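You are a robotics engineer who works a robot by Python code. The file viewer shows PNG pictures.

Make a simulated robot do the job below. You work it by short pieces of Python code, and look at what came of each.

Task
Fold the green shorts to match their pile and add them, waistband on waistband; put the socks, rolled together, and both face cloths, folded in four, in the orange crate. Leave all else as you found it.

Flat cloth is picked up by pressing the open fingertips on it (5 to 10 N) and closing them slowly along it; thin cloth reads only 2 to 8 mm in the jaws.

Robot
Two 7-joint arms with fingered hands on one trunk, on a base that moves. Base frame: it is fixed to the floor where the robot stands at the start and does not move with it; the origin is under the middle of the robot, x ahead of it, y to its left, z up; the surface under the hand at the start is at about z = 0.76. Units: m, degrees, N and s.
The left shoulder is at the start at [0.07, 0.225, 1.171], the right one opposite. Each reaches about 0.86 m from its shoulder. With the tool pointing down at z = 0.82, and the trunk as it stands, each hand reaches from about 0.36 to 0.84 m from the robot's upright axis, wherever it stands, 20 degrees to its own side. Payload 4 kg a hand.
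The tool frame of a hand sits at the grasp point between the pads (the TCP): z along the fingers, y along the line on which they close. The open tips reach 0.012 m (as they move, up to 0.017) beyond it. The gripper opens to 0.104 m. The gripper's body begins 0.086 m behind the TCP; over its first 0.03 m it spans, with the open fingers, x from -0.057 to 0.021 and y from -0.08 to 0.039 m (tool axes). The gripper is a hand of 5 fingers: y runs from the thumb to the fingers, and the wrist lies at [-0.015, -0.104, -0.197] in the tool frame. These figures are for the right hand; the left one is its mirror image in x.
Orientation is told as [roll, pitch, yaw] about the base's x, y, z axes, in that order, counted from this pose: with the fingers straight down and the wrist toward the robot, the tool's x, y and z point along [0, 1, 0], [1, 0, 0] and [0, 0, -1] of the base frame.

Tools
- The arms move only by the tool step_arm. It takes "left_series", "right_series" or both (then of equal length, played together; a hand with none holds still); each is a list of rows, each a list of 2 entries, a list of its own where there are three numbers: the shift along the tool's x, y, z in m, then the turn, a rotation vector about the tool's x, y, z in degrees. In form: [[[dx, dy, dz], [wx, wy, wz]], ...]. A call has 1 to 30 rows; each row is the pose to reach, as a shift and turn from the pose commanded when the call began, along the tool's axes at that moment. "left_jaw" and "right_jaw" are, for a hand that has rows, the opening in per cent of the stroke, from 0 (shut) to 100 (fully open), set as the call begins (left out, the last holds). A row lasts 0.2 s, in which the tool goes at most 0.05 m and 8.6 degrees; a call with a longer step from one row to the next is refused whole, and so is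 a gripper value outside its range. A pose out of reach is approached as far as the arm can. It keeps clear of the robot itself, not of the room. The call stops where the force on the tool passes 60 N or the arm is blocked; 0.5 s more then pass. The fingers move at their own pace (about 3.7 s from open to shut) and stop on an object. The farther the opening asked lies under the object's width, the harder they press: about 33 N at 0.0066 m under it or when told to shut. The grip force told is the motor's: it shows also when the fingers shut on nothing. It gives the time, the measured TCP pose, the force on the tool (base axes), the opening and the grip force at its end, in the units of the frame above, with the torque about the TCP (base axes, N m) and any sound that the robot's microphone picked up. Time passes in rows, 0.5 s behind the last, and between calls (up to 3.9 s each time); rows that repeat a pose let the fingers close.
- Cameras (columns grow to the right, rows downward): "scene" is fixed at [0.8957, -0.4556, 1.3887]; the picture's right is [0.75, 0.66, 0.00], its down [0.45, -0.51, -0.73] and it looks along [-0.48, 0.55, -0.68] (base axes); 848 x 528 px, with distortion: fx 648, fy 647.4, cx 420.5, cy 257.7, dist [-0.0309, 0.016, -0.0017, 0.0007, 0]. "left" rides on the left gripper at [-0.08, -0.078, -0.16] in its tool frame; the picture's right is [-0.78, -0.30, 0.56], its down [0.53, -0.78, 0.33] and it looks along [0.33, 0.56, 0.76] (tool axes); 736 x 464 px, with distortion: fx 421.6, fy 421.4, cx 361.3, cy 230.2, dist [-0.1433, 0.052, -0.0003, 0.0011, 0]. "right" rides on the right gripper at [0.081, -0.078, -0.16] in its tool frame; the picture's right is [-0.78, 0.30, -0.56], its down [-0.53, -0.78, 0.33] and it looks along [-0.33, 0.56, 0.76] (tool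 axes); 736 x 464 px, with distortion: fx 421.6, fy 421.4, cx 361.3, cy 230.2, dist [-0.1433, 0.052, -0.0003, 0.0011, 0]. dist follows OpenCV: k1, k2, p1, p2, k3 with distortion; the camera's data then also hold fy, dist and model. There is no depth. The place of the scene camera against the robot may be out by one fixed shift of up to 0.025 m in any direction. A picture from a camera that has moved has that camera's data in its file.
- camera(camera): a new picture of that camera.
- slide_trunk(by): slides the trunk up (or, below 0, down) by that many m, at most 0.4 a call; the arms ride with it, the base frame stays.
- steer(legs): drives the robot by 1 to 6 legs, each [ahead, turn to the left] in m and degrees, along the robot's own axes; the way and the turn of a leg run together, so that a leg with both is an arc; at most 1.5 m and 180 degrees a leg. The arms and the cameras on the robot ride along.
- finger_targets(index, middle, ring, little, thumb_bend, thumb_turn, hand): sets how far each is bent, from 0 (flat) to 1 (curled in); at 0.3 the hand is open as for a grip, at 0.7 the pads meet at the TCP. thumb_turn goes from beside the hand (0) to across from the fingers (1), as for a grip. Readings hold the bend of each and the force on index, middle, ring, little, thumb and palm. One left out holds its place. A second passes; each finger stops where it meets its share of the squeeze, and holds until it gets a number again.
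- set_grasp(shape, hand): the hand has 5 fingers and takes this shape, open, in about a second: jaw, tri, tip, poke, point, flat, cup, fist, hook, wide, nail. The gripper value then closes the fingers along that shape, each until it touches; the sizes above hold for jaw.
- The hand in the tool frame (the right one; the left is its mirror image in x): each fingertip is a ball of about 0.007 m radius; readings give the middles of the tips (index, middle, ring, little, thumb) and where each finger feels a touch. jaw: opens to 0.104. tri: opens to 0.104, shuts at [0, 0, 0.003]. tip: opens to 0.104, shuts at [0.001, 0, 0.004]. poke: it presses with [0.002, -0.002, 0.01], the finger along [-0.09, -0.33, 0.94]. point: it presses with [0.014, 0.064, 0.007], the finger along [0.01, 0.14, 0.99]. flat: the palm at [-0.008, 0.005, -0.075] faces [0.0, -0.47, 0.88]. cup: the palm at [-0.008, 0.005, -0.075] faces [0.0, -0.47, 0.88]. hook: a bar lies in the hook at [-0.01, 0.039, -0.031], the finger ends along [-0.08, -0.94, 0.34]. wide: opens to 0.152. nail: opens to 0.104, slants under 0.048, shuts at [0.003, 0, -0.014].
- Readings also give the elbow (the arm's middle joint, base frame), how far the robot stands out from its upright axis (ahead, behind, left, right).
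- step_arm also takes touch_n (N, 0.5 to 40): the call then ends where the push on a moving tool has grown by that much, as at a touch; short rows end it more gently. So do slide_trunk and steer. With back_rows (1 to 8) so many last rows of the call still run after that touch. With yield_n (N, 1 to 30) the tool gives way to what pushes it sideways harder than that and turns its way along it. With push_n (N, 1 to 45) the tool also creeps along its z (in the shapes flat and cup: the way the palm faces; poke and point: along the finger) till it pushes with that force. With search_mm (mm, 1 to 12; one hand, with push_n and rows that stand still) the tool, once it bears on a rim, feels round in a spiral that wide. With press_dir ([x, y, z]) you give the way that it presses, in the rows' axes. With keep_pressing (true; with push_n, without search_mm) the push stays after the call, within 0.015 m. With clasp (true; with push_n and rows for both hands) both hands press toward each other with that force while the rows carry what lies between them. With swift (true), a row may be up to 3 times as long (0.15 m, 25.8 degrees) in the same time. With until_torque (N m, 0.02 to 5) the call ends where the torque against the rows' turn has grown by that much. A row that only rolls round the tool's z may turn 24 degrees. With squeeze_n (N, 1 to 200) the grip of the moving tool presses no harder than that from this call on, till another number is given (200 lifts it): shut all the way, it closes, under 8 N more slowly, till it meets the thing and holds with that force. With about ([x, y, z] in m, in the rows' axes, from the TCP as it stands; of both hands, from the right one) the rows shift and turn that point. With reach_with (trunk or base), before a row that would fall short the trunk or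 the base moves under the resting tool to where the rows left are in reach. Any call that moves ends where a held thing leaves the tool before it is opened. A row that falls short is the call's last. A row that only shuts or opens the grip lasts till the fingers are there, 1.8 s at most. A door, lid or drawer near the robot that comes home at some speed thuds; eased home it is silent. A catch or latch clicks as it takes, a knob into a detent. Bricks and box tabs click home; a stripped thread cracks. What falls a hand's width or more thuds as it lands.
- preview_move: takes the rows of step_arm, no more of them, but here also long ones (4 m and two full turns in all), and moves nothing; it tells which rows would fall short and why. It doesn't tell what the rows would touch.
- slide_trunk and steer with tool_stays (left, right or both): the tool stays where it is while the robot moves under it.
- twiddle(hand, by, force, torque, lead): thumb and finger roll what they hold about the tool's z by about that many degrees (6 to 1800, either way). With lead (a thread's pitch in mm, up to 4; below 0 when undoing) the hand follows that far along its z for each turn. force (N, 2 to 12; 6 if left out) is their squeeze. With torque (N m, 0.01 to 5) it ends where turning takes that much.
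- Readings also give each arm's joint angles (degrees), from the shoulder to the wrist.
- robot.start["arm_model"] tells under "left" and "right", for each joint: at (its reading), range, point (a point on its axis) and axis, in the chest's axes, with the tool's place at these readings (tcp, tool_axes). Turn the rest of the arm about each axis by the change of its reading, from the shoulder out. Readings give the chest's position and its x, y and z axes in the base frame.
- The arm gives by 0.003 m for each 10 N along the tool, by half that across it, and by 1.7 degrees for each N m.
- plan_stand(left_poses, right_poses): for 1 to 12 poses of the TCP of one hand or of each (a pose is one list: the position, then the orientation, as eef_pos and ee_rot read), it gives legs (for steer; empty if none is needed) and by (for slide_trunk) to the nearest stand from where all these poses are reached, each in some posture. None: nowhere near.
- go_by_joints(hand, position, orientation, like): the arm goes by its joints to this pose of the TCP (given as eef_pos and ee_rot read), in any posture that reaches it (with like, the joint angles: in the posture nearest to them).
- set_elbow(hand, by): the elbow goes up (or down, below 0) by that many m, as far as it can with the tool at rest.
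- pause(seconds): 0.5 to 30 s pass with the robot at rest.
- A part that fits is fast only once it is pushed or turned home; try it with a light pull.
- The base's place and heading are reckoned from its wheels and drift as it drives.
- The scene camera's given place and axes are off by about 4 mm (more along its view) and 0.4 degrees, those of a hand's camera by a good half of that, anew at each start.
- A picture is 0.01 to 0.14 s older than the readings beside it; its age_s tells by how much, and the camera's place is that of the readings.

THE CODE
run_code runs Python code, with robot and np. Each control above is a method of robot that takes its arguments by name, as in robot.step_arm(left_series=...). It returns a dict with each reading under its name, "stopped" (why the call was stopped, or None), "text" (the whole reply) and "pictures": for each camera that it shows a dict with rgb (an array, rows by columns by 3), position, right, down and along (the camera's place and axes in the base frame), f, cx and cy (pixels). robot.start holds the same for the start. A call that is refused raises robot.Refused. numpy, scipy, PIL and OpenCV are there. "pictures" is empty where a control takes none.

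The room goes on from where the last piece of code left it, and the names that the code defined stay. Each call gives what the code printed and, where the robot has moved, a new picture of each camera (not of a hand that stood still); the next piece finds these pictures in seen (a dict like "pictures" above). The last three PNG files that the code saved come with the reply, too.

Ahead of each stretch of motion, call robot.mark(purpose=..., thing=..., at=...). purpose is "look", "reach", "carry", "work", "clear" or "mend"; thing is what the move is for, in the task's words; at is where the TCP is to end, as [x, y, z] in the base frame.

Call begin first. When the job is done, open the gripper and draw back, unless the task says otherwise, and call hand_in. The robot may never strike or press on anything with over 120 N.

Request:
begin()

```text
The code runs in /workdir/runs/start0.
time_s: 0.0
left_eef_pos: [0.4481, 0.1518, 0.9214]
left_ee_rot: [-0.1, 0.0, -0.1]
left_ft_force: [0.0, 0.0, 0.0]
left_wrist_torque: [0.0, 0.0, 0.0]
left_finger_gap: 0.1037
left_finger_force: 0.1
left_shape: jaw
left_bend: [0.3, 0.3, 0.3, 0.3, 0.3, 0.97]
left_finger forces: [0.1, 0.0, 0.0, 0.0, 0.1, 0.0]
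left_fingertips: [[-0.0057, 0.058, 0.0034], [0.0118, 0.0588, 0.0033], [0.0281, 0.0602, 0.0004], [0.0431, 0.0575, -0.0191], [-0.0003, -0.0592, 0.0022]]
left_joint angles: [44.9, 43.6, -51.8, 134.6, 32.7, -100.3, 64.8]
left_elbow: [0.255, 0.441, 1.002]
right_eef_pos: [0.5453, -0.2743, 0.9307]
right_ee_rot: [0.0, 0.0, 0.1]
right_ft_force: [0.0, 0.0, 0.0]
right_wrist_torque: [0.0, 0.0, 0.0]
right_finger_gap: 0.1037
right_finger_force: 0.0
right_shape: jaw
right_bend: [0.3, 0.3, 0.3, 0.3, 0.3, 0.97]
right_finger forces: [0.0, 0.1, 0.1, 0.0, 0.1, 0.0]
right_fingertips: [[0.006, 0.0579, 0.0031], [-0.011, 0.0594, 0.0048], [-0.028, 0.0589, -0.0003], [-0.0429, 0.0569, -0.019], [-0.0002, -0.0593, 0.0017]]
right_joint angles: [32.0, 40.9, -19.5, 114.9, 35.9, -92.6, 30.2]
right_elbow: [0.221, -0.436, 0.965]
trunk travel left (down, up): [-0.666, 0.274]
robot x, y, heading: [0.0008, -0.0014, -0.2]
stands out: [0.62, 0.27, 0.52, 0.52]
chest position: [0.0002, 0.0, 1.1705]
chest axes: [[1.0, 0.0, -0.0002], [0.0, 1.0, 0.0], [0.0002, 0.0, 1.0]]
at 0 s; pictures: scene, right, left
```

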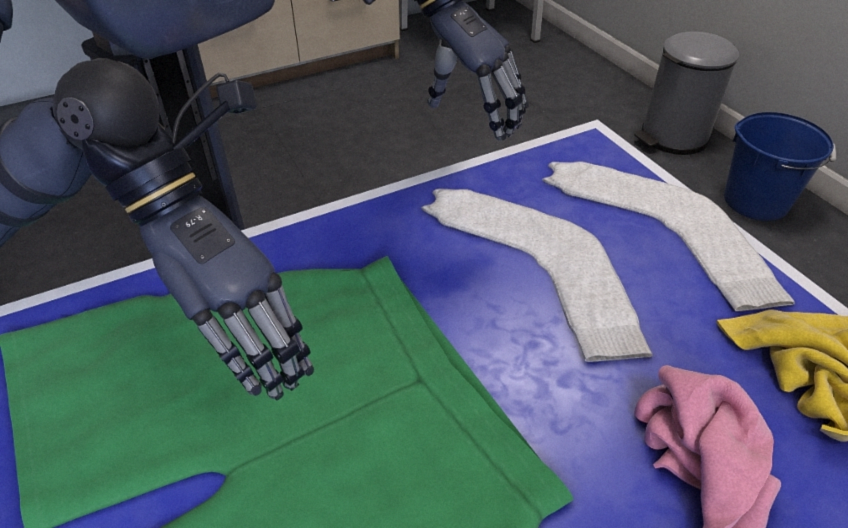

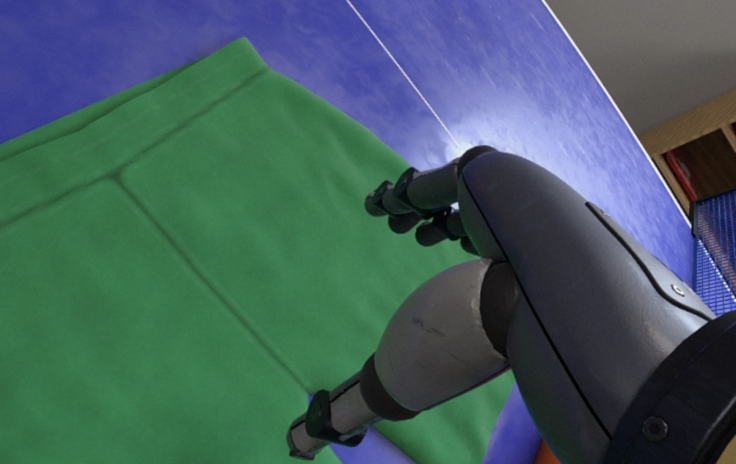

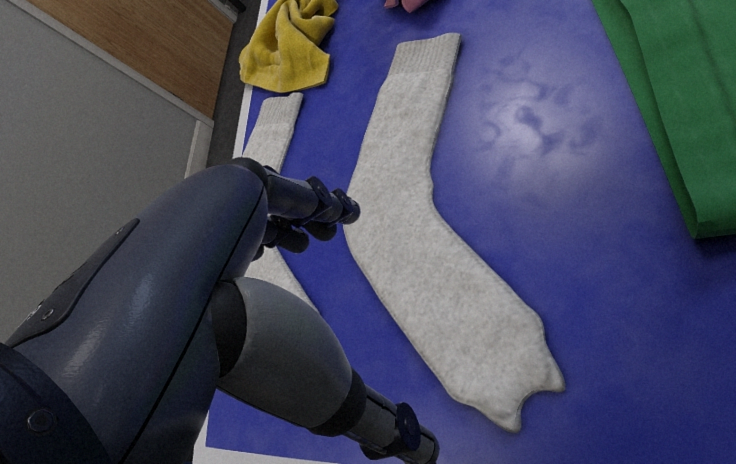

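```python
import numpy as np, cv2, os, json
from PIL import Image
from scipy.spatial.transform import Rotation as Rot
np.set_printoptions(precision=4, suppress=True, linewidth=150)
S=robot.start
print(S.keys())
for k,p in S['pictures'].items():
    print(k,{a:b for a,b in p.items() if a!='rgb'})
print(S['arm_model'])
print(os.getcwd(), os.listdir('.'))
print([m for m in dir(robot) if not m.startswith('_')])
```

```text
dict_keys(['stopped', 'text', 'time_s', 'left_eef_pos', 'left_ee_rot', 'left_ft_force', 'left_wrist_torque', 'left_finger_gap', 'left_finger_force', 'left_shape', 'left_bend', 'left_finger forces', 'left_fingertips', 'left_joint angles', 'left_elbow', 'right_eef_pos', 'right_ee_rot', 'right_ft_force', 'right_wrist_torque', 'right_finger_gap', 'right_finger_force', 'right_shape', 'right_bend', 'right_finger forces', 'right_fingertips', 'right_joint angles', 'right_elbow', 'trunk travel left (down, up)', 'robot x, y, heading', 'stands out', 'chest position', 'chest axes', 'pictures', 'arm_model'])
scene {'position': array([ 0.8957, -0.4556,  1.3887]), 'right': array([0.7489, 0.6626, 0.    ]), 'down': array([ 0.4533, -0.5124, -0.7293]), 'along': array([-0.4833,  0.5462, -0.6842]), 'f': 648.0, 'cx': 420.5, 'cy': 257.7, 'fy': 647.4, 'dist': array([-0.0309,  0.016 , -0.0017,  0.0007,  0.    ]), 'model': 'radial', 'age_s': 0.024}
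right {'position': array([ 0.4674, -0.1933,  1.0904]), 'right': array([ 0.2978, -0.775 ,  0.5575]), 'down': array([-0.7758, -0.5367, -0.3317]), 'along': array([ 0.5562, -0.3337, -0.7611]), 'f': 421.6, 'cx': 361.3, 'cy': 230.2, 'fy': 421.4, 'dist': array([-0.1433,  0.052 , -0.0003,  0.0011,  0.    ]), 'model': 'radial', 'age_s': 0.029}
left {'position': array([0.3704, 0.0722, 1.0816]), 'right': array([-0.2968, -0.7774, -0.5547]), 'down': array([-0.7768,  0.5343, -0.3332]), 'along': array([ 0.5554,  0.3319, -0.7624]), 'f': 421.6, 'cx': 361.3, 'cy': 230.2, 'fy': 421.4, 'dist': array([-0.1433,  0.052 , -0.0003,  0.0011,  0.    ]), 'model': 'radial', 'age_s': 0.048}
{'left': {'at': [44.88, 43.64, -51.84, 134.61, 32.72, -100.31, 64.81], 'range': [[-66.0, 170.0], [-23.0, 147.0], [-147.0, 147.0], [2.0, 144.0], [-164.0, 164.0], [-115.0, 115.0], [-172.0, 172.0]], 'point': [[0.0698, 0.155, 0.0001], [0.0698, 0.225, 0.0001], [0.1204, 0.2933, -0.0507], [0.2547, 0.4414, -0.1681], [0.2959, 0.355, -0.1353], [0.3435, 0.1674, -0.0517], [0.3766, 0.1673, -0.0956]], 'axis': [[0.0, -1.0, 0.0], [0.7085, 0.0, 0.7057], [-0.5107, -0.6902, 0.5127], [-0.2561, -0.4471, -0.857], [-0.2256, 0.8897, -0.3968], [-0.7236, -0.4258, -0.5433], [-0.6014, 0.0026, 0.7989]], 'slides': [False, False, False, False, False, False, False], 'tcp': [0.4478, 0.1518, -0.2489], 'tool_axes': [[0.0015, 1.0, -0.0022], [1.0, -0.0015, -0.0005], [-0.0005, -0.0022, -1.0]]}, 'right': {'at': [32.0, 40.85, -19.51, 114.85, 35.86, -92.57, 30.23], 'range': [[-66.0, 170.0], [-23.0, 147.0], [-147.0, 147.0], [2.0, 144.0], [-164.0, 164.0], [-115.0, 115.0], [-172.0, 172.0]], 'point': [[0.0698, -0.155, 0.0001], [0.0698, -0.225, 0.0001], [0.1095, -0.2897, -0.0634], [0.2204, -0.4358, -0.2053], [0.3011, -0.3955, -0.1592], [0.4406, -0.2892, -0.0423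], [0.4737, -0.2892, -0.0862]], 'axis': [[0.0, -1.0, 0.0], [-0.8479, 0.0, -0.5301], [0.401, -0.6541, -0.6414], [-0.0436, -0.713, 0.6998], [0.6618, 0.5042, 0.5548], [0.4031, -0.8633, 0.3037], [0.6018, 0.0, -0.7986]], 'slides': [False, False, False, False, False, False, False], 'tcp': [0.545, -0.2743, -0.2395], 'tool_axes': [[-0.0011, 1.0, -0.0008], [1.0, 0.0011, 0.0], [0.0, -0.0008, -1.0]]}}
/workdir/runs/start0 ['now.json', '.link', '.new', '.mark', '.shown', 'printed.txt', 'pics']
['Refused', 'start']
at 0 s; pictures: none, as the robot has not moved
```

```python
def Kof(p): return np.array([[p['f'],0,p['cx']],[0,p.get('fy',p['f']),p['cy']],[0,0,1.]])
def Rof(p): return np.array([p['right'],p['down'],p['along']])
def proj(p,P):
    P=np.atleast_2d(np.array(P,float)); c=(P-p['position'])@Rof(p).T
    x=c[:,0]/c[:,2]; y=c[:,1]/c[:,2]; k1,k2,p1,p2,k3=p['dist']; r2=x*x+y*y
    d=1+k1*r2+k2*r2*r2+k3*r2**3
    u=p['f']*(x*d+2*p1*x*y+p2*(r2+2*x*x))+p['cx']; v=p['fy']*(y*d+p1*(r2+2*y*y)+2*p2*x*y)+p['cy']
    bad=(c[:,2]<=0.01)|(r2>2.2); u[bad]=-1e4; v[bad]=-1e4
    return np.stack([u,v],1)
def ray(p,uv):
    uv=np.array(uv,float).reshape(-1,1,2)
    n=cv2.undistortPointsIter(uv,Kof(p),np.array(p['dist']),None,None,(cv2.TERM_CRITERIA_COUNT|cv2.TERM_CRITERIA_EPS,50,1e-9)).reshape(-1,2)
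    d=np.c_[n,np.ones(len(n))]@Rof(p); return d/np.linalg.norm(d,axis=1,keepdims=True)
def unp(p,uv,z=0.76):
    d=ray(p,uv); t=(z-p['position'][2])/d[:,2]; return p['position']+d*t[:,None]
def tri(obs):
    A=np.zeros((3,3));b=np.zeros(3);L=[]
    for p,uv in obs:
        d=ray(p,uv)[0];M=np.eye(3)-np.outer(d,d);A+=M;b+=M@p['position'];L.append((M,p['position']))
    X=np.linalg.solve(A,b);return X,[round(float(np.linalg.norm(M@(X-o))),4) for M,o in L]
def ortho(p,xr=(0.2,1.3),yr=(-1.0,0.7),res=0.0015,z=0.76,grid=0.1):
    xs=np.arange(xr[1],xr[0],-res); ys=np.arange(yr[1],yr[0],-res)
    X,Y=np.meshgrid(xs,ys,indexing='ij'); uv=proj(p,np.c_[X.ravel(),Y.ravel(),np.full(X.size,z)]).astype(np.float32)
    im=cv2.remap(np.ascontiguousarray(p['rgb']),uv[:,0].reshape(X.shape),uv[:,1].reshape(X.shape),cv2.INTER_CUBIC)
    if grid:
        ov=im.copy()
        for x in np.arange(np.ceil(xr[0]/grid)*grid,xr[1],grid):
            r=int(round((xr[1]-x)/res)); cv2.line(ov,(0,r),(im.shape[1],r),(255,255,0),1)
        for y in np.arange(np.ceil(yr[0]/grid)*grid,yr[1],grid):
            c=int(round((yr[1]-y)/res)); cv2.line(ov,(c,0),(c,im.shape[0]),(255,255,0),1)
        im=cv2.addWeighted(ov,0.3,im,0.7,0)
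        for x in np.arange(np.ceil(xr[0]/grid)*grid,xr[1],grid):
            r=int(round((xr[1]-x)/res)); cv2.putText(im,'%.2f'%x,(2,r-2),0,0.4,(255,255,255),1)
        for y in np.arange(np.ceil(yr[0]/grid)*grid,yr[1],grid):
            c=int(round((yr[1]-y)/res)); cv2.putText(im,'%.2f'%y,(c+2,12),0,0.4,(255,255,255),1)
    return im
def save(im,name): Image.fromarray(im).save(name+'.png')
def crop(p,box,s=3):
    im=p['rgb'][box[1]:box[3],box[0]:box[2]]; return cv2.resize(im,None,fx=s,fy=s,interpolation=cv2.INTER_CUBIC)
P0=S['pictures']
for k in P0: save(ortho(P0[k],xr=(0.1,1.6),yr=(-1.2,0.7),res=0.0018),'o_'+k)
```

```text
at 0 s; pictures: o_scene.png, o_right.png, o_left.png
```

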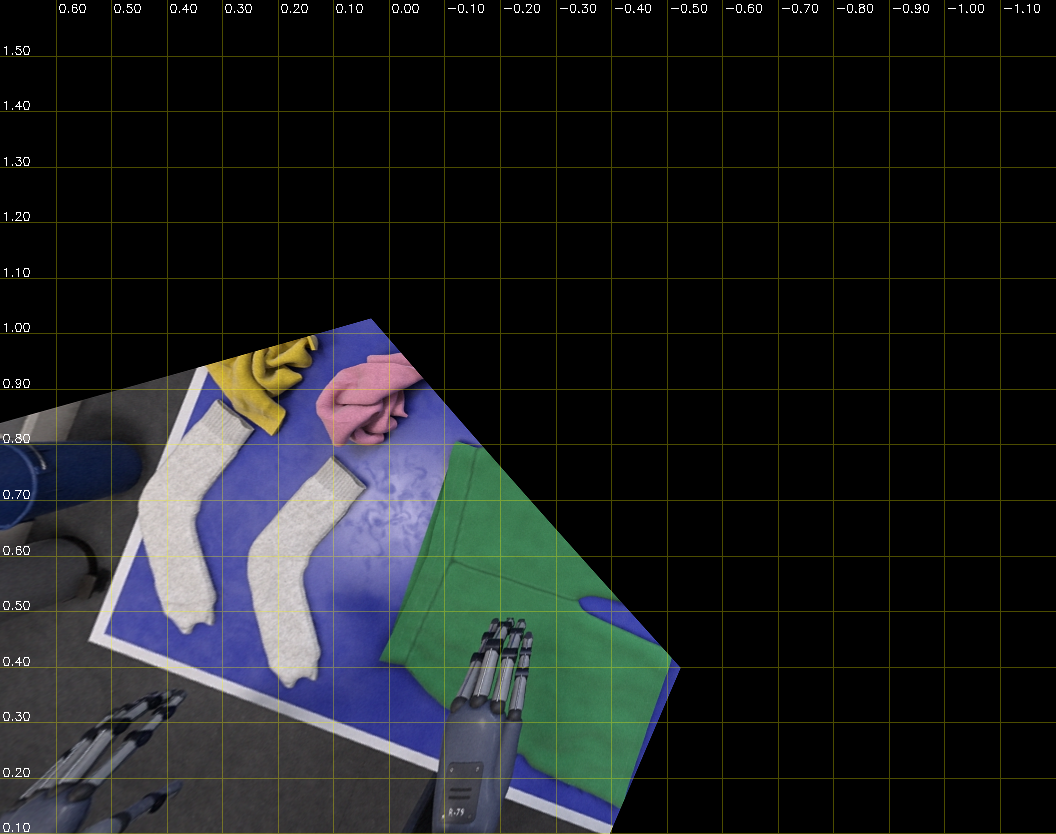

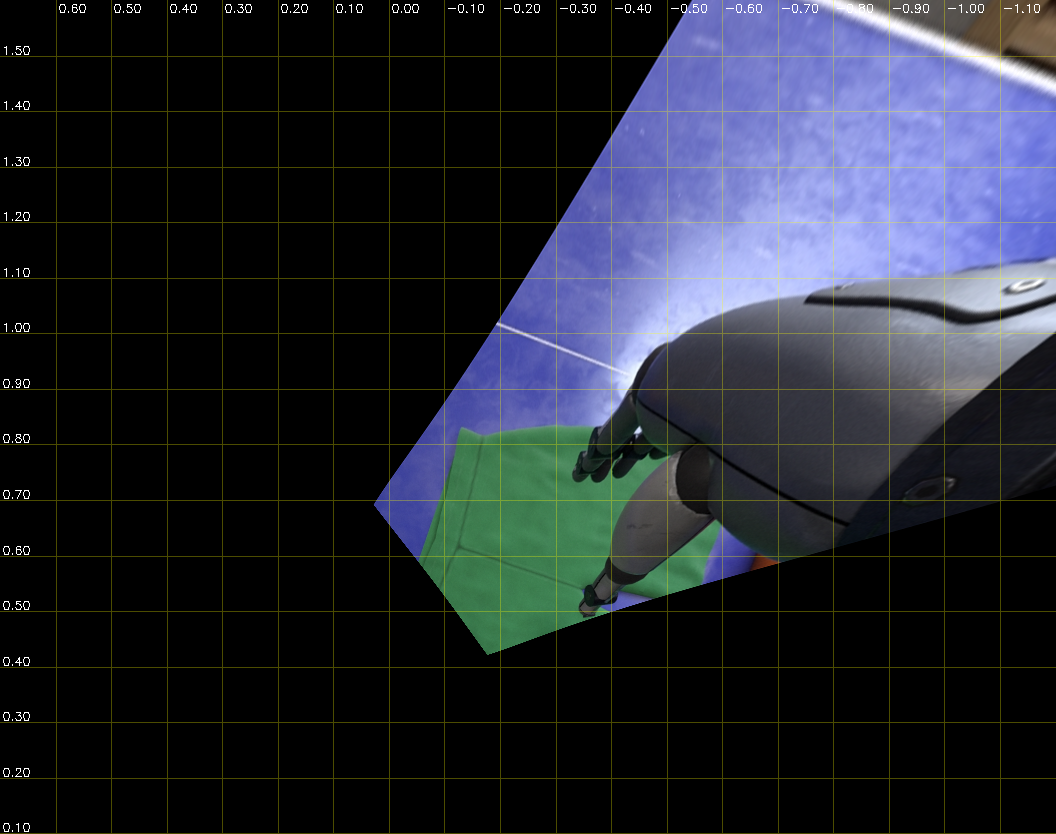

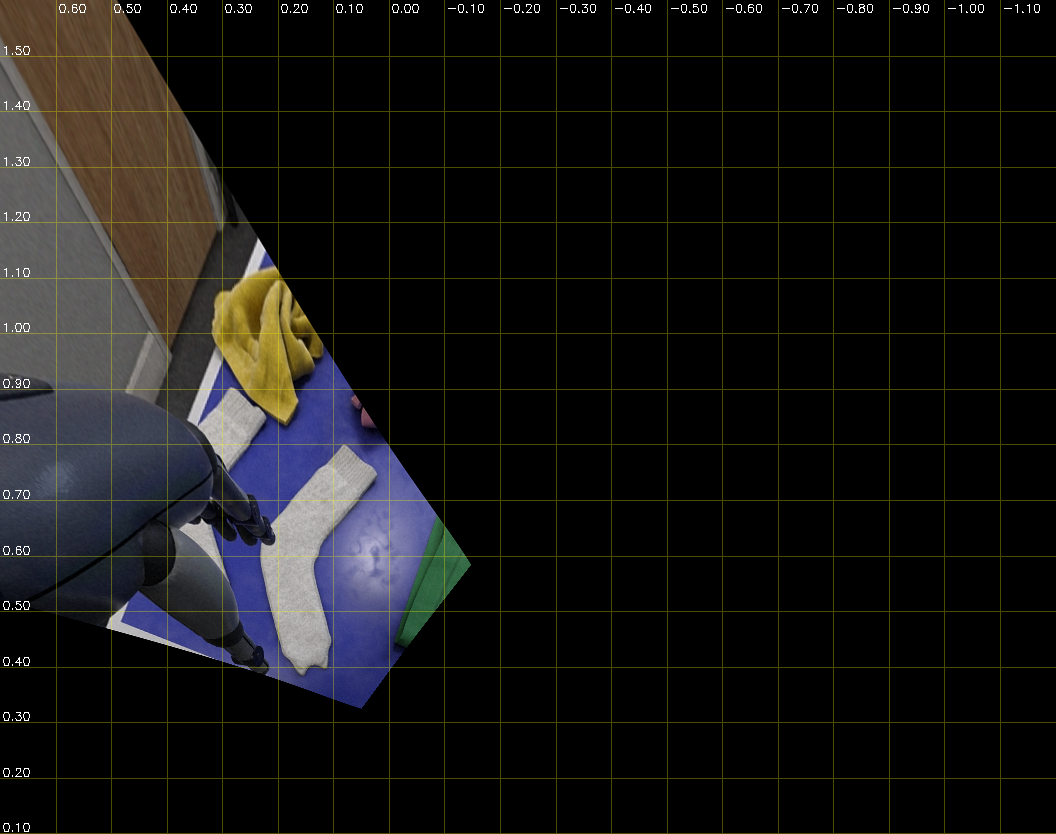

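```python
from scipy.spatial.transform import Slerp
from scipy.interpolate import PchipInterpolator
R0=np.array([[0,1,0],[1,0,0],[0,0,-1.]]).T
def RM(rpy): return Rot.from_euler('xyz',rpy,degrees=True).as_matrix()@R0
def RPY(R): return Rot.from_matrix(R@R0.T).as_euler('xyz',degrees=True)
last=S
CMD={}
def sync(h=None,r=None):
    r=r or last
    for k in ([h] if h else ['left','right']):
        CMD[k]=(np.array(r[k+'_eef_pos'],float),RM(r[k+'_ee_rot']))
sync()
def asR(o):
    o=np.array(o,float); return o if o.shape==(3,3) else RM(o)
def rows_of(h,poses):
    p0,Rr=CMD[h]; out=[]
    for p,R in poses:
        out.append([[float(a) for a in Rr.T@(np.array(p)-p0)],[float(a) for a in Rot.from_matrix(Rr.T@asR(R)).as_rotvec(degrees=True)]])
    return out
def curve(h,wps,start=None):
    st=start or CMD[h]
    Ps=[np.array(st[0])]+[np.array(w[0],float) for w in wps]; Rs=[asR(st[1])]
    for w in wps: Rs.append(Rs[-1] if w[1] is None else asR(w[1]))
    return Ps,Rs
def seglen(Ps,Rs,v,w):
    return np.array([max(np.linalg.norm(Ps[i+1]-Ps[i])/v, np.degrees(Rot.from_matrix(Rs[i].T@Rs[i+1]).magnitude())/w,1e-3) for i in range(len(Ps)-1)])
def plan(W,v=0.035,w=6.5,ease=True,n=None):
    # W: {hand:[(pos,rot),...]} with equal numbers of way points; smooth common timing
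    C={h:curve(h,W[h]) for h in W}
    L=np.max([seglen(*C[h],v,w) for h in W],axis=0); T=np.r_[0,np.cumsum(L)]
    N=n or int(np.ceil(T[-1]+(2 if ease else 0)))
    while True:
        if ease and N>=4:
            sp=np.ones(N); sp[0]=sp[-1]=0.35; sp[1]=sp[-2]=0.75
        else: sp=np.ones(N)
        s=np.cumsum(sp)/sp.sum()*T[-1]; s[-1]=T[-1]; s=np.minimum(s,T[-1])
        out={}; ok=True
        for h in W:
            Ps,Rs=C[h]
            if len(Ps)>2:
                D=np.array(Ps); f=PchipInterpolator(T,D,axis=0); pp=f(s)
            else: pp=Ps[0]+np.outer(s/T[-1],Ps[1]-Ps[0])
            rr=Slerp(T,Rot.from_matrix(np.array(Rs)))(s).as_matrix()
            out[h]=list(zip(pp,rr))
            pa=np.vstack([Ps[0],pp]); ra=Rot.from_matrix(np.concatenate([[Rs[0]],rr]))
            if np.linalg.norm(np.diff(pa,axis=0),axis=1).max()>0.049 or np.degrees((ra[:-1].inv()*ra[1:]).magnitude()).max()>8.4: ok=False
        if ok: return out
        N+=1
def show(r,hs=('left','right')):
    for h in hs:
        print(h,'pos',np.round(r[h+'_eef_pos'],4),'rot',r[h+'_ee_rot'],'F',r[h+'_ft_force'],'gap',r[h+'_finger_gap'],'gf',r[h+'_finger_force'],'ff',r[h+'_finger forces'])
    print('t',r['time_s'],'stopped',r['stopped'])
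PIC={}
def play(T,jaw=None,quiet=False,**kw):
    global last
    N=len(next(iter(T.values())))
    k=int(np.ceil(N/30)); bs=[int(round(i*N/k)) for i in range(k+1)]
    for i in range(k):
        a=dict(kw)
        for h in T:
            a[h+'_series']=rows_of(h,T[h][bs[i]:bs[i+1]])
            if i==0 and jaw and h in jaw: a[h+'_jaw']=jaw[h]
        r=robot.step_arm(**a); last=r; PIC.update(r['pictures'])
        for h in T:
            p,R=T[h][bs[i+1]-1]; CMD[h]=(np.array(p,float),asR(R))
            if r['stopped'] or 'push_n' in kw or 'yield_n' in kw or np.linalg.norm(np.array(r[h+'_eef_pos'])-p)>0.012:
                if not r['stopped'] and 'push_n' not in kw: print('!! short',h,np.array(r[h+'_eef_pos'])-p); print(r['text'][-400:])
                sync(h,r)
        if r['stopped']: break
    if not quiet: show(r,tuple(T))
    return r
def go(W,jaw=None,v=0.035,w=6.5,ease=True,n=None,**kw): return play(plan(W,v,w,ease,n),jaw,**kw)
def prev(W,v=0.045,w=8):
    T=plan(W,v,w,False); N=len(next(iter(T.values())))
    idx=sorted(set(np.round(np.linspace(0,N-1,min(N,30))).astype(int)))
    r=robot.preview_move(**{h+'_series':rows_of(h,[T[h][i] for i in idx]) for h in T}); print(r['text']); return r
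CAMT={}
for h in ['left','right']:
    p=P0[h]; t,R=CMD[h]; CAMT[h]=(R.T@(p['position']-t),Rof(p)@R)
def vcam(h,pos,rot):
    R=asR(rot); c=dict(P0[h]); c['position']=np.array(pos)+R@CAMT[h][0]; A=CAMT[h][1]@R.T
    c['right'],c['down'],c['along']=A; return c
free=[(0,463),(270,463),(350,200),(480,130),(735,200),(735,0),(370,0),(0,0)]
for pose in [([0.50,-0.42,1.15],[0,0,-55]),([0.50,-0.42,1.2],[0,0,-65])]:
    print(unp(vcam('right',*pose),free)[:,:2].round(2).tolist())
    prev({'right':[pose]})
```

```text
[[0.5, -0.23], [0.34, -0.46], [0.61, -0.79], [0.65, -1.28], [-0.43, -4.09], [5.02, -55.9], [1.05, -1.14], [1.04, -0.41]]
every row is in reach
right fingertips at the last pose, as now bent (base frame): [[0.538, -0.464, 1.147], [0.525, -0.474, 1.146], [0.511, -0.484, 1.15], [0.497, -0.491, 1.169], [0.466, -0.371, 1.148]]
[[0.53, -0.23], [0.31, -0.44], [0.54, -0.84], [0.5, -1.39], [-1.2, -4.2], [-5.16, -60.89], [0.95, -1.31], [1.08, -0.52]]
every row is in reach
right fingertips at the last pose, as now bent (base frame): [[0.53, -0.47, 1.197], [0.515, -0.478, 1.196], [0.499, -0.485, 1.2], [0.485, -0.49, 1.219], [0.475, -0.366, 1.198]]
at 0 s; pictures: scene
```

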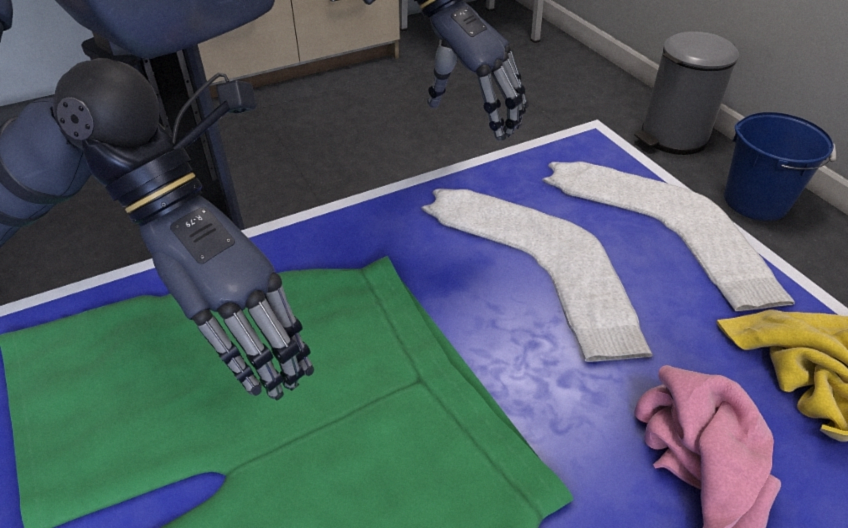

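```python
pose=([0.36,-0.48,1.15],[0,0,-85])
print(unp(vcam('right',*pose),free)[:,:2].round(2).tolist())
r=prev({'right':[pose]})
if 'every row is in reach' in r['text']:
    robot.mark(purpose='look',thing='pile of shorts and orange crate',at=pose[0])
    r=go({'right':[pose]}); print(r['right_joint angles'],r['right_elbow'])
```

```text
[[0.46, -0.32], [0.2, -0.43], [0.27, -0.85], [0.06, -1.31], [-2.28, -3.2], [-23.46, -50.79], [0.47, -1.38], [0.83, -0.74]]
right hand would fall short: row 10, 11 (row 10: joint 1, 3, 6 at its end (1 is at the shoulder); short by 0.009 m and 2.0 degrees; another posture of the arm reaches the last pose; with reach_with the robot looks for a place from which the rows are in reach)
right fingertips at the last pose, as now bent (base frame): [[0.371, -0.537, 1.147], [0.354, -0.539, 1.146], [0.337, -0.541, 1.15], [0.322, -0.54, 1.169], [0.355, -0.421, 1.148]]
at 0 s; pictures: scene
```

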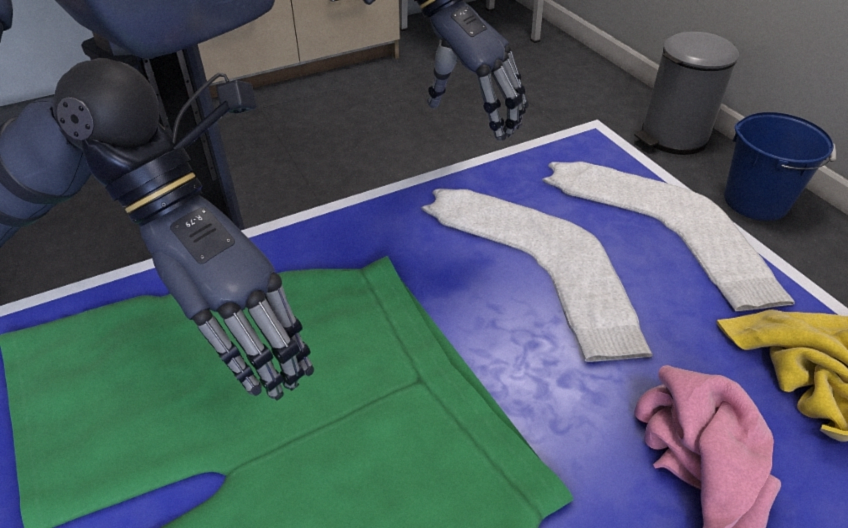

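```python
pose=([0.36,-0.54,1.12],[0,0,-82])
print(unp(vcam('right',*pose),free)[:,:2].round(2).tolist())
r=prev({'right':[pose]})
if 'every row is in reach' in r['text']:
    robot.mark(purpose='look',thing='pile of shorts and orange crate',at=pose[0])
    r=go({'right':[pose]}); print(r['right_joint angles'],r['right_elbow'])
```

```text
[[0.45, -0.38], [0.21, -0.5], [0.3, -0.89], [0.12, -1.33], [-2.0, -3.23], [-19.64, -49.21], [0.52, -1.38], [0.82, -0.75]]
every row is in reach
right fingertips at the last pose, as now bent (base frame): [[0.374, -0.596, 1.117], [0.357, -0.6, 1.116], [0.34, -0.602, 1.12], [0.325, -0.602, 1.139], [0.351, -0.481, 1.118]]
right pos [ 0.3596 -0.54    1.1203] rot [0.3, 0.1, -82.1] F [1.5, 1.0, -0.4] gap 0.1037 gf 0.0 ff [0.0, 0.1, 0.0, 0.0, 0.0, 0.0]
t 3.5 stopped None
[28.5, 107.9, -11.4, 117.3, 75.4, -105.3, 97.1] [0.041, -0.54, 1.265]
at 4 s; pictures: scene, right
```

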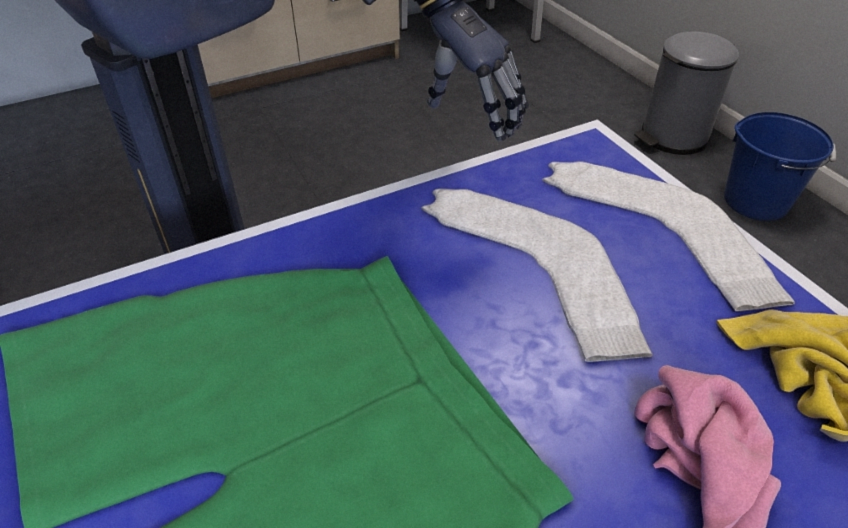

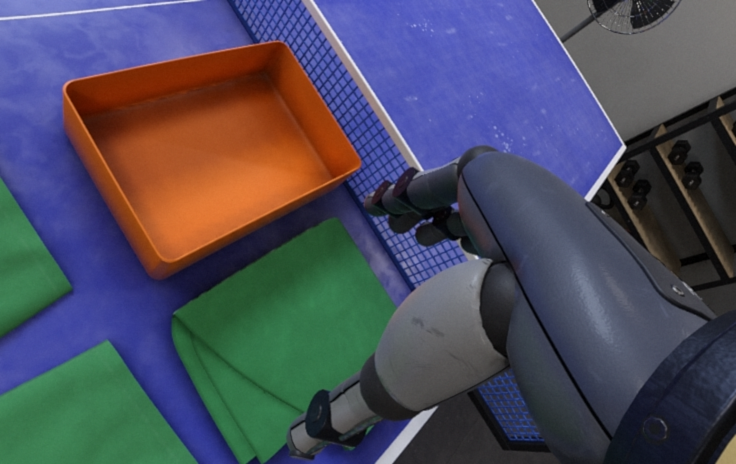

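```python
P1=dict(seen)
save(crop(P1['right'],(120,180,480,464),3),'c1')
save(ortho(P1['right'],xr=(-0.1,0.8),yr=(-1.2,-0.3),res=0.001,z=0.77),'o1')
save(ortho(P1['scene'],xr=(0.05,1.05),yr=(-0.6,0.6),res=0.001),'o2')
```

```text
at 4 s; pictures: c1.png, o1.png, o2.png
```

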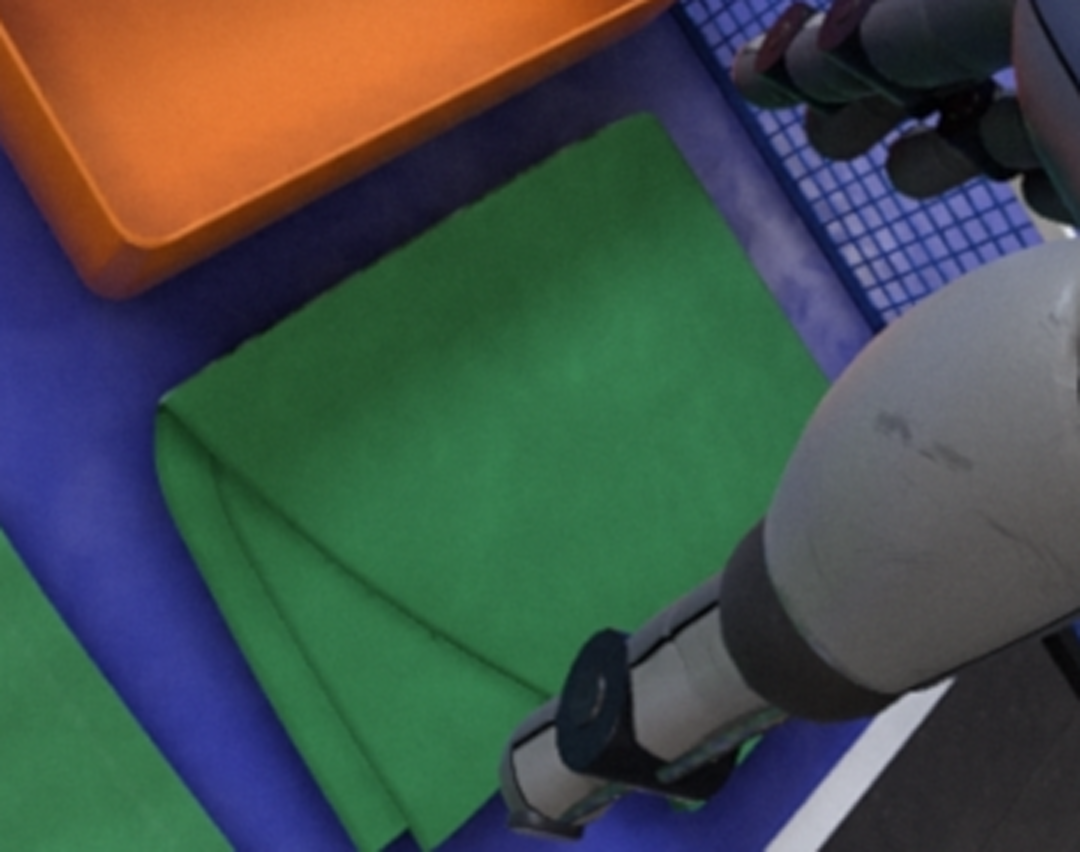

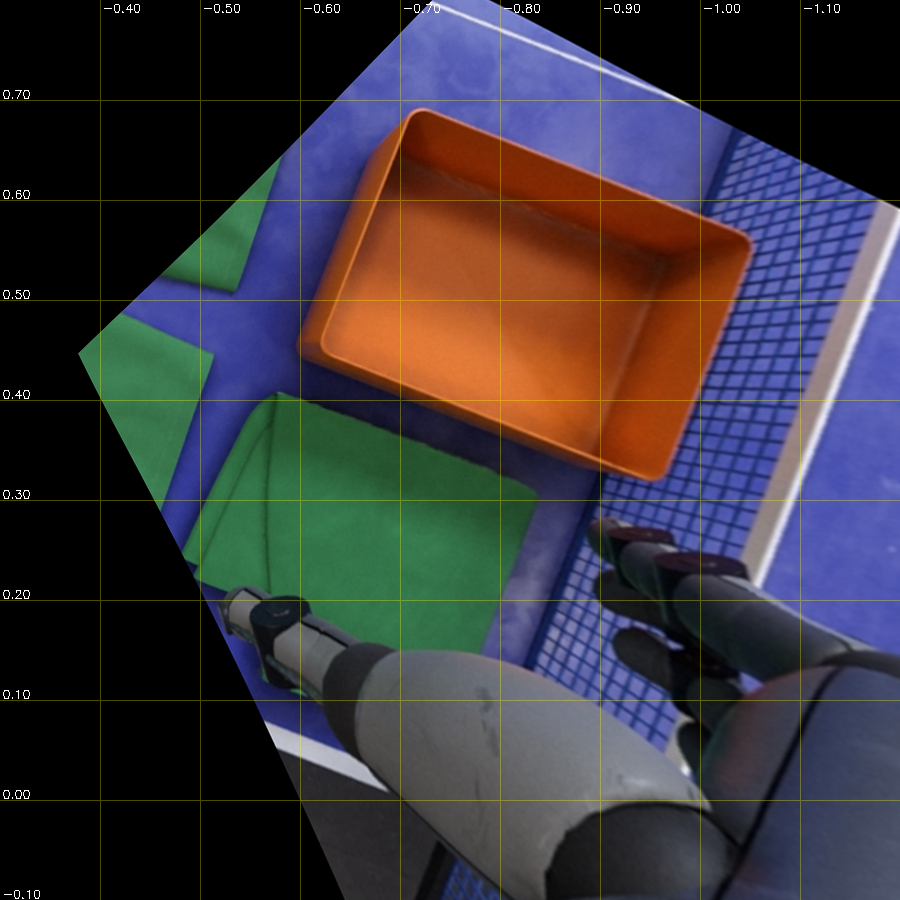

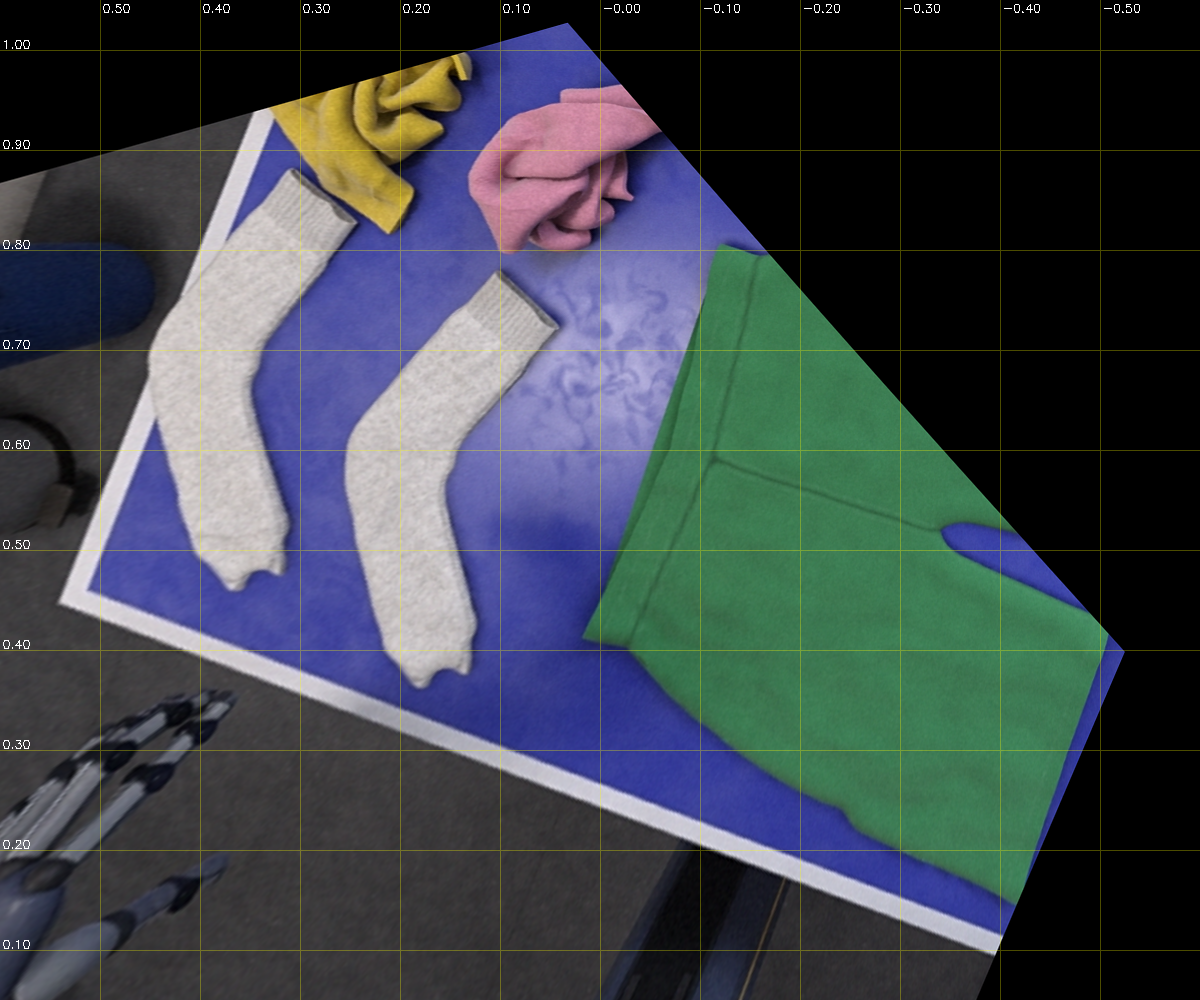

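```python
from scipy.optimize import least_squares
from scipy import ndimage as ndi
def masks(rgb):
    f=cv2.GaussianBlur(rgb,(0,0),0.7).astype(float); r,g,b=f[...,0],f[...,1],f[...,2]
    return dict(green=(g>r*1.25)&(g>b*1.05)&(g>35), white=(r>135)&(g>135)&(abs(r-b)<25),
                pink=(r>g*1.2)&(r>b*1.02)&(b>g*0.95)&(r>70), yellow=(r>b*1.6)&(g>b*1.4)&(r>70)&(g>0.68*r), blue=(b>r*1.25)&(b>g*1.25))
# hand-picked common points (scene px, other camera px)
pairs=[((585,362),P0['left'],(397,43)),((652,356),P0['left'],(460,33)),((422,208),P0['left'],(565,389)),((434,190),P0['left'],(517,432)),
       ((387,256),P0['left'],(695,239)),((573,501),P0['right'],(246,37)),((419,380),P0['right'],(118,176)),((23,526),P1['right'],(107,340)),((718,320),P0['left'],(327,82))]
pairs[0]=((585,362),P0['left'],(460,33)); pairs[1]=((652,356),P0['left'],(397,43))
for s,c,uv in pairs:
    print(unp(P1['scene'],s,0.765)[0].round(3),unp(c,uv,0.765)[0].round(3),(unp(c,uv,0.765)-unp(P1['scene'],s,0.765))[0].round(3))
```

```text
[0.725 0.036 0.765] [0.741 0.022 0.765] [ 0.016 -0.014  0.   ]
[0.782 0.098 0.765] [0.796 0.082 0.765] [ 0.014 -0.016  0.   ]
[0.383 0.127 0.765] [0.396 0.112 0.765] [ 0.013 -0.015  0.   ]
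[0.367 0.174 0.765] [0.384 0.155 0.765] [ 0.017 -0.019  0.   ]
[0.417 0.014 0.765] [ 0.443 -0.009  0.765] [ 0.025 -0.023  0.   ]
[ 0.808 -0.125  0.765] [ 0.827 -0.132  0.765] [ 0.018 -0.007  0.   ]
[ 0.593 -0.116  0.765] [ 0.616 -0.129  0.765] [ 0.023 -0.013  0.   ]
[ 0.418 -0.508  0.765] [ 0.446 -0.513  0.765] [ 0.027 -0.006  0.   ]
[0.818 0.207 0.765] [0.826 0.181 0.765] [ 0.007 -0.026  0.   ]
at 4 s; pictures: none, as the robot has not moved
```

```python
SC_SHIFT=np.zeros(3); SC_ROT=np.zeros(3)
def sc(p,shift=None,rot=None):
    q=dict(p); q['position']=p['position']+(SC_SHIFT if shift is None else shift)
    Rr=Rot.from_rotvec(SC_ROT if rot is None else rot).as_matrix()
    for k in ('right','down','along'): q[k]=Rr@p[k]
    return q
def res(x):
    q=sc(P1['scene'],x[:3],x[3:]); e=[(unp(c,uv,0.765)-unp(q,s,0.765))[0,:2]/0.005 for s,c,uv in pairs]
    return np.r_[np.ravel(e),x[:3]/0.015,x[3:]/0.007]
o=least_squares(res,np.zeros(6)); SC_SHIFT,SC_ROT=o.x[:3],o.x[3:]; print(o.x,(o.fun[:18]*0.005).round(3))
TH=-21.3
def RT(): c,s=np.cos(np.radians(TH)),np.sin(np.radians(TH)); return np.array([[c,-s,0],[s,c,0],[0,0,1]])
def B(a,b,z): return RT()@np.array([a,b,z],float)
def Tb(P): return np.array(P,float)@RT()
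def tcam(p):
    q=dict(p)
    for k in ('position','right','down','along'): q[k]=Tb(p[k])
    return q
def ot(p,ar,br,res=0.001,z=0.765,grid=0.05): return ortho(tcam(p),ar,br,res,z,grid)
ar,br=(0.15,1.1),(-0.8,0.75)
ims=[ot(c,ar,br,0.0012,0.765,0.1) for c in (sc(P1['scene']),P1['right'],P0['right'],P0['left'])]
out=ims[0].copy()
for im,c in zip(ims[1:],(P1['right'],P0['right'],P0['left'])): pass
cov=[ot(dict(c,rgb=np.full_like(c['rgb'],255)),ar,br,0.0012,0.765,0)[...,0]>250 for c in (sc(P1['scene']),P1['right'],P0['right'],P0['left'])]
done=cov[0].copy()
for im,m in zip(ims[1:],cov[1:]):
    out[m&~done]=im[m&~done]; done|=m
save(out,'map')
save(ot(P1['right'],(0.2,0.95),(-0.8,-0.15),0.0007,0.78),'o1')
```

```text
[ 0.0156 -0.0046 -0.0136  0.0008  0.0017  0.0069] [ 0.001  0.002  0.001  0.001 -0.007  0.004 -0.004  0.001  0.004 -0.006  0.004  0.005  0.004  0.001  0.003  0.    -0.005 -0.008]
at 4 s; pictures: map.png, o1.png
```

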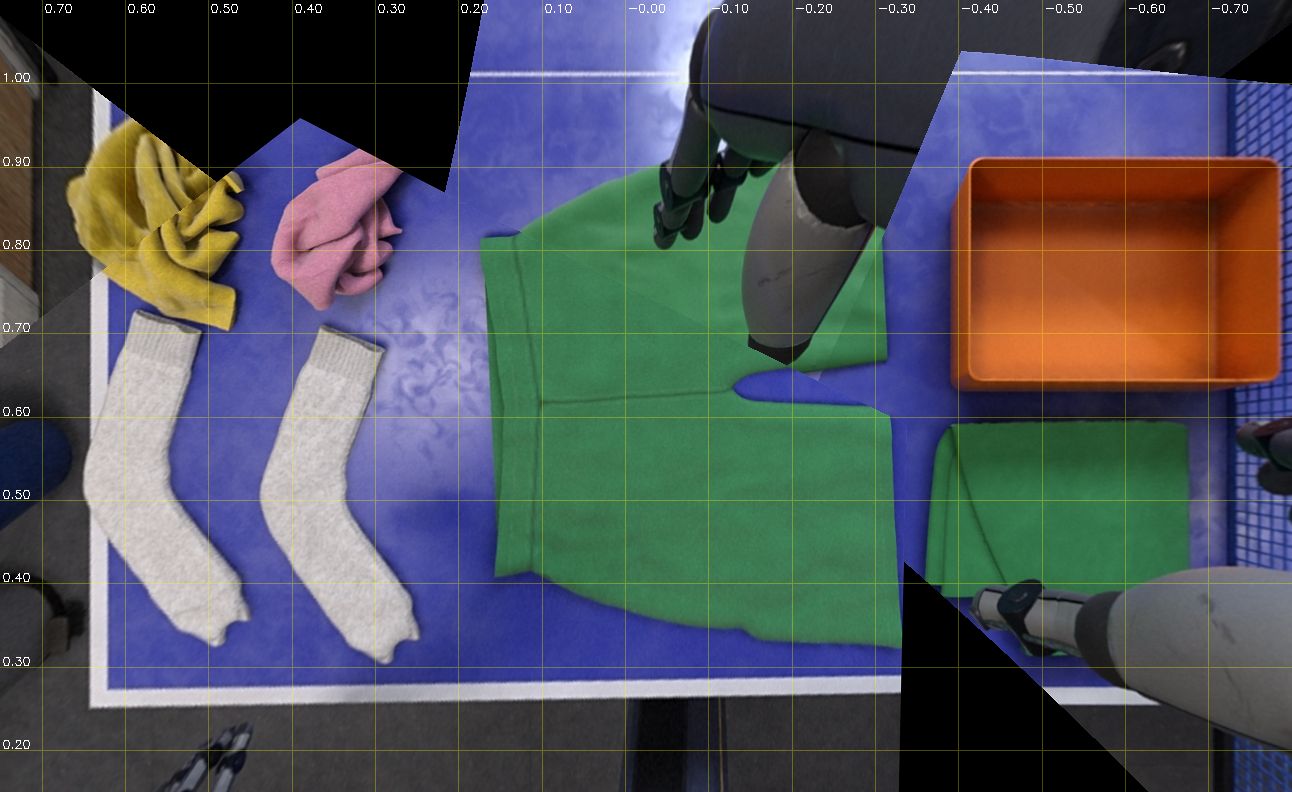

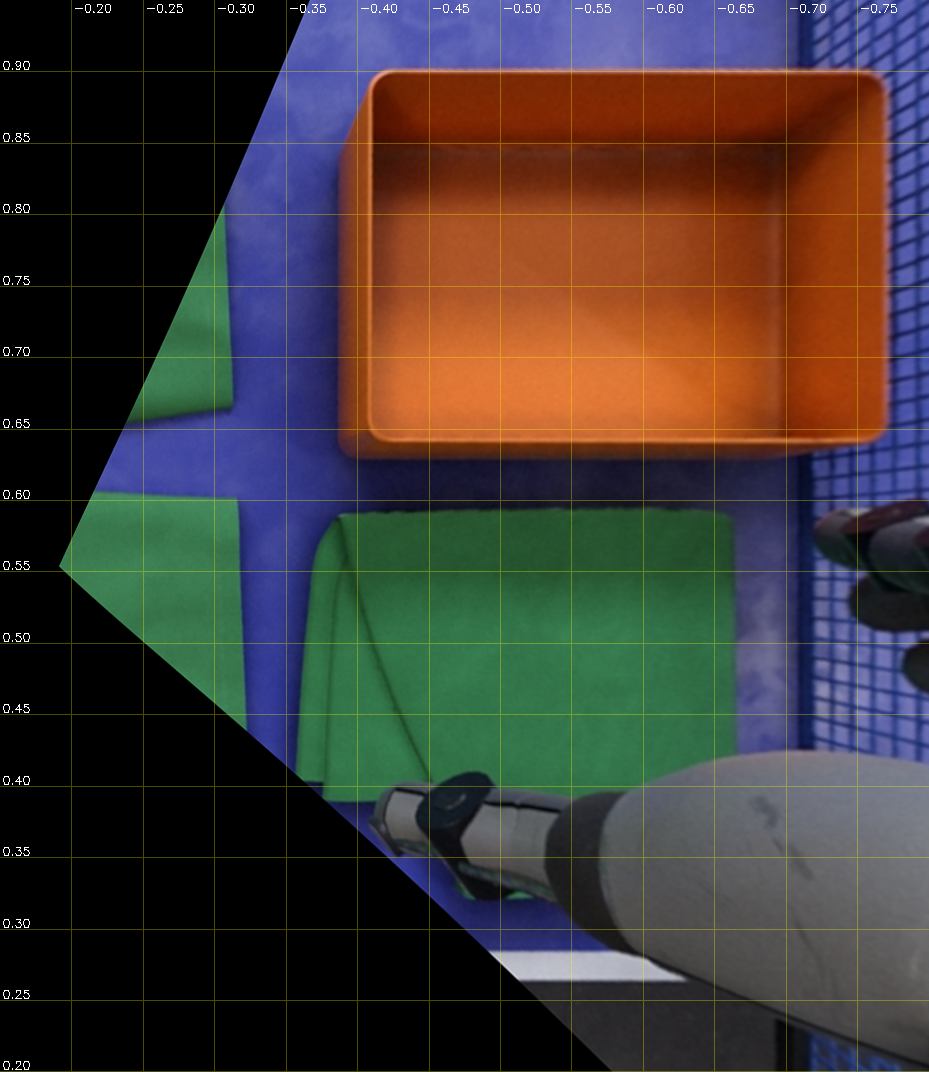

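```python
save(np.clip(crop(P1['scene'],(0,0,330,300),3).astype(float)*1.8,0,255).astype(np.uint8),'c1')
q=sc(P1['scene'])
def hit_y(p,uv,y=0):
    d=ray(p,uv)[0]; t=(y-p['position'][1])/d[1]; return (p['position']+t*d).round(3)
for uv in [(168,58),(205,235),(140,62),(180,240),(200,45),(232,228),(140,56),(250,18),(272,3)]:
    print(uv,[hit_y(q,uv,y).tolist() for y in (-0.06,0,0.06)])
save(np.clip(crop(P1['right'],(380,300,640,464),4).astype(float)*1.8,0,255).astype(np.uint8),'c2')
```

```text
(168, 58) [[0.071, -0.06, 0.959], [-0.054, 0.0, 0.897], [-0.18, 0.06, 0.835]]
(205, 235) [[0.021, -0.06, 0.598], [-0.113, 0.0, 0.481], [-0.246, 0.06, 0.365]]
(140, 62) [[-0.025, -0.06, 0.922], [-0.165, 0.0, 0.854], [-0.305, 0.06, 0.786]]
(180, 240) [[-0.099, -0.06, 0.515], [-0.251, 0.0, 0.386], [-0.402, 0.06, 0.257]]
(200, 45) [[0.171, -0.06, 1.009], [0.059, -0.0, 0.954], [-0.052, 0.06, 0.899]]
(232, 228) [[0.13, -0.06, 0.676], [0.012, 0.0, 0.572], [-0.105, 0.06, 0.467]]
(140, 56) [[-0.018, -0.06, 0.934], [-0.157, 0.0, 0.868], [-0.297, 0.06, 0.802]]
(250, 18) [[0.296, -0.06, 1.079], [0.204, 0.0, 1.035], [0.112, 0.06, 0.99]]
(272, 3) [[0.342, -0.06, 1.108], [0.257, -0.0, 1.068], [0.171, 0.06, 1.028]]
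at 4 s; pictures: c1.png, c2.png
```

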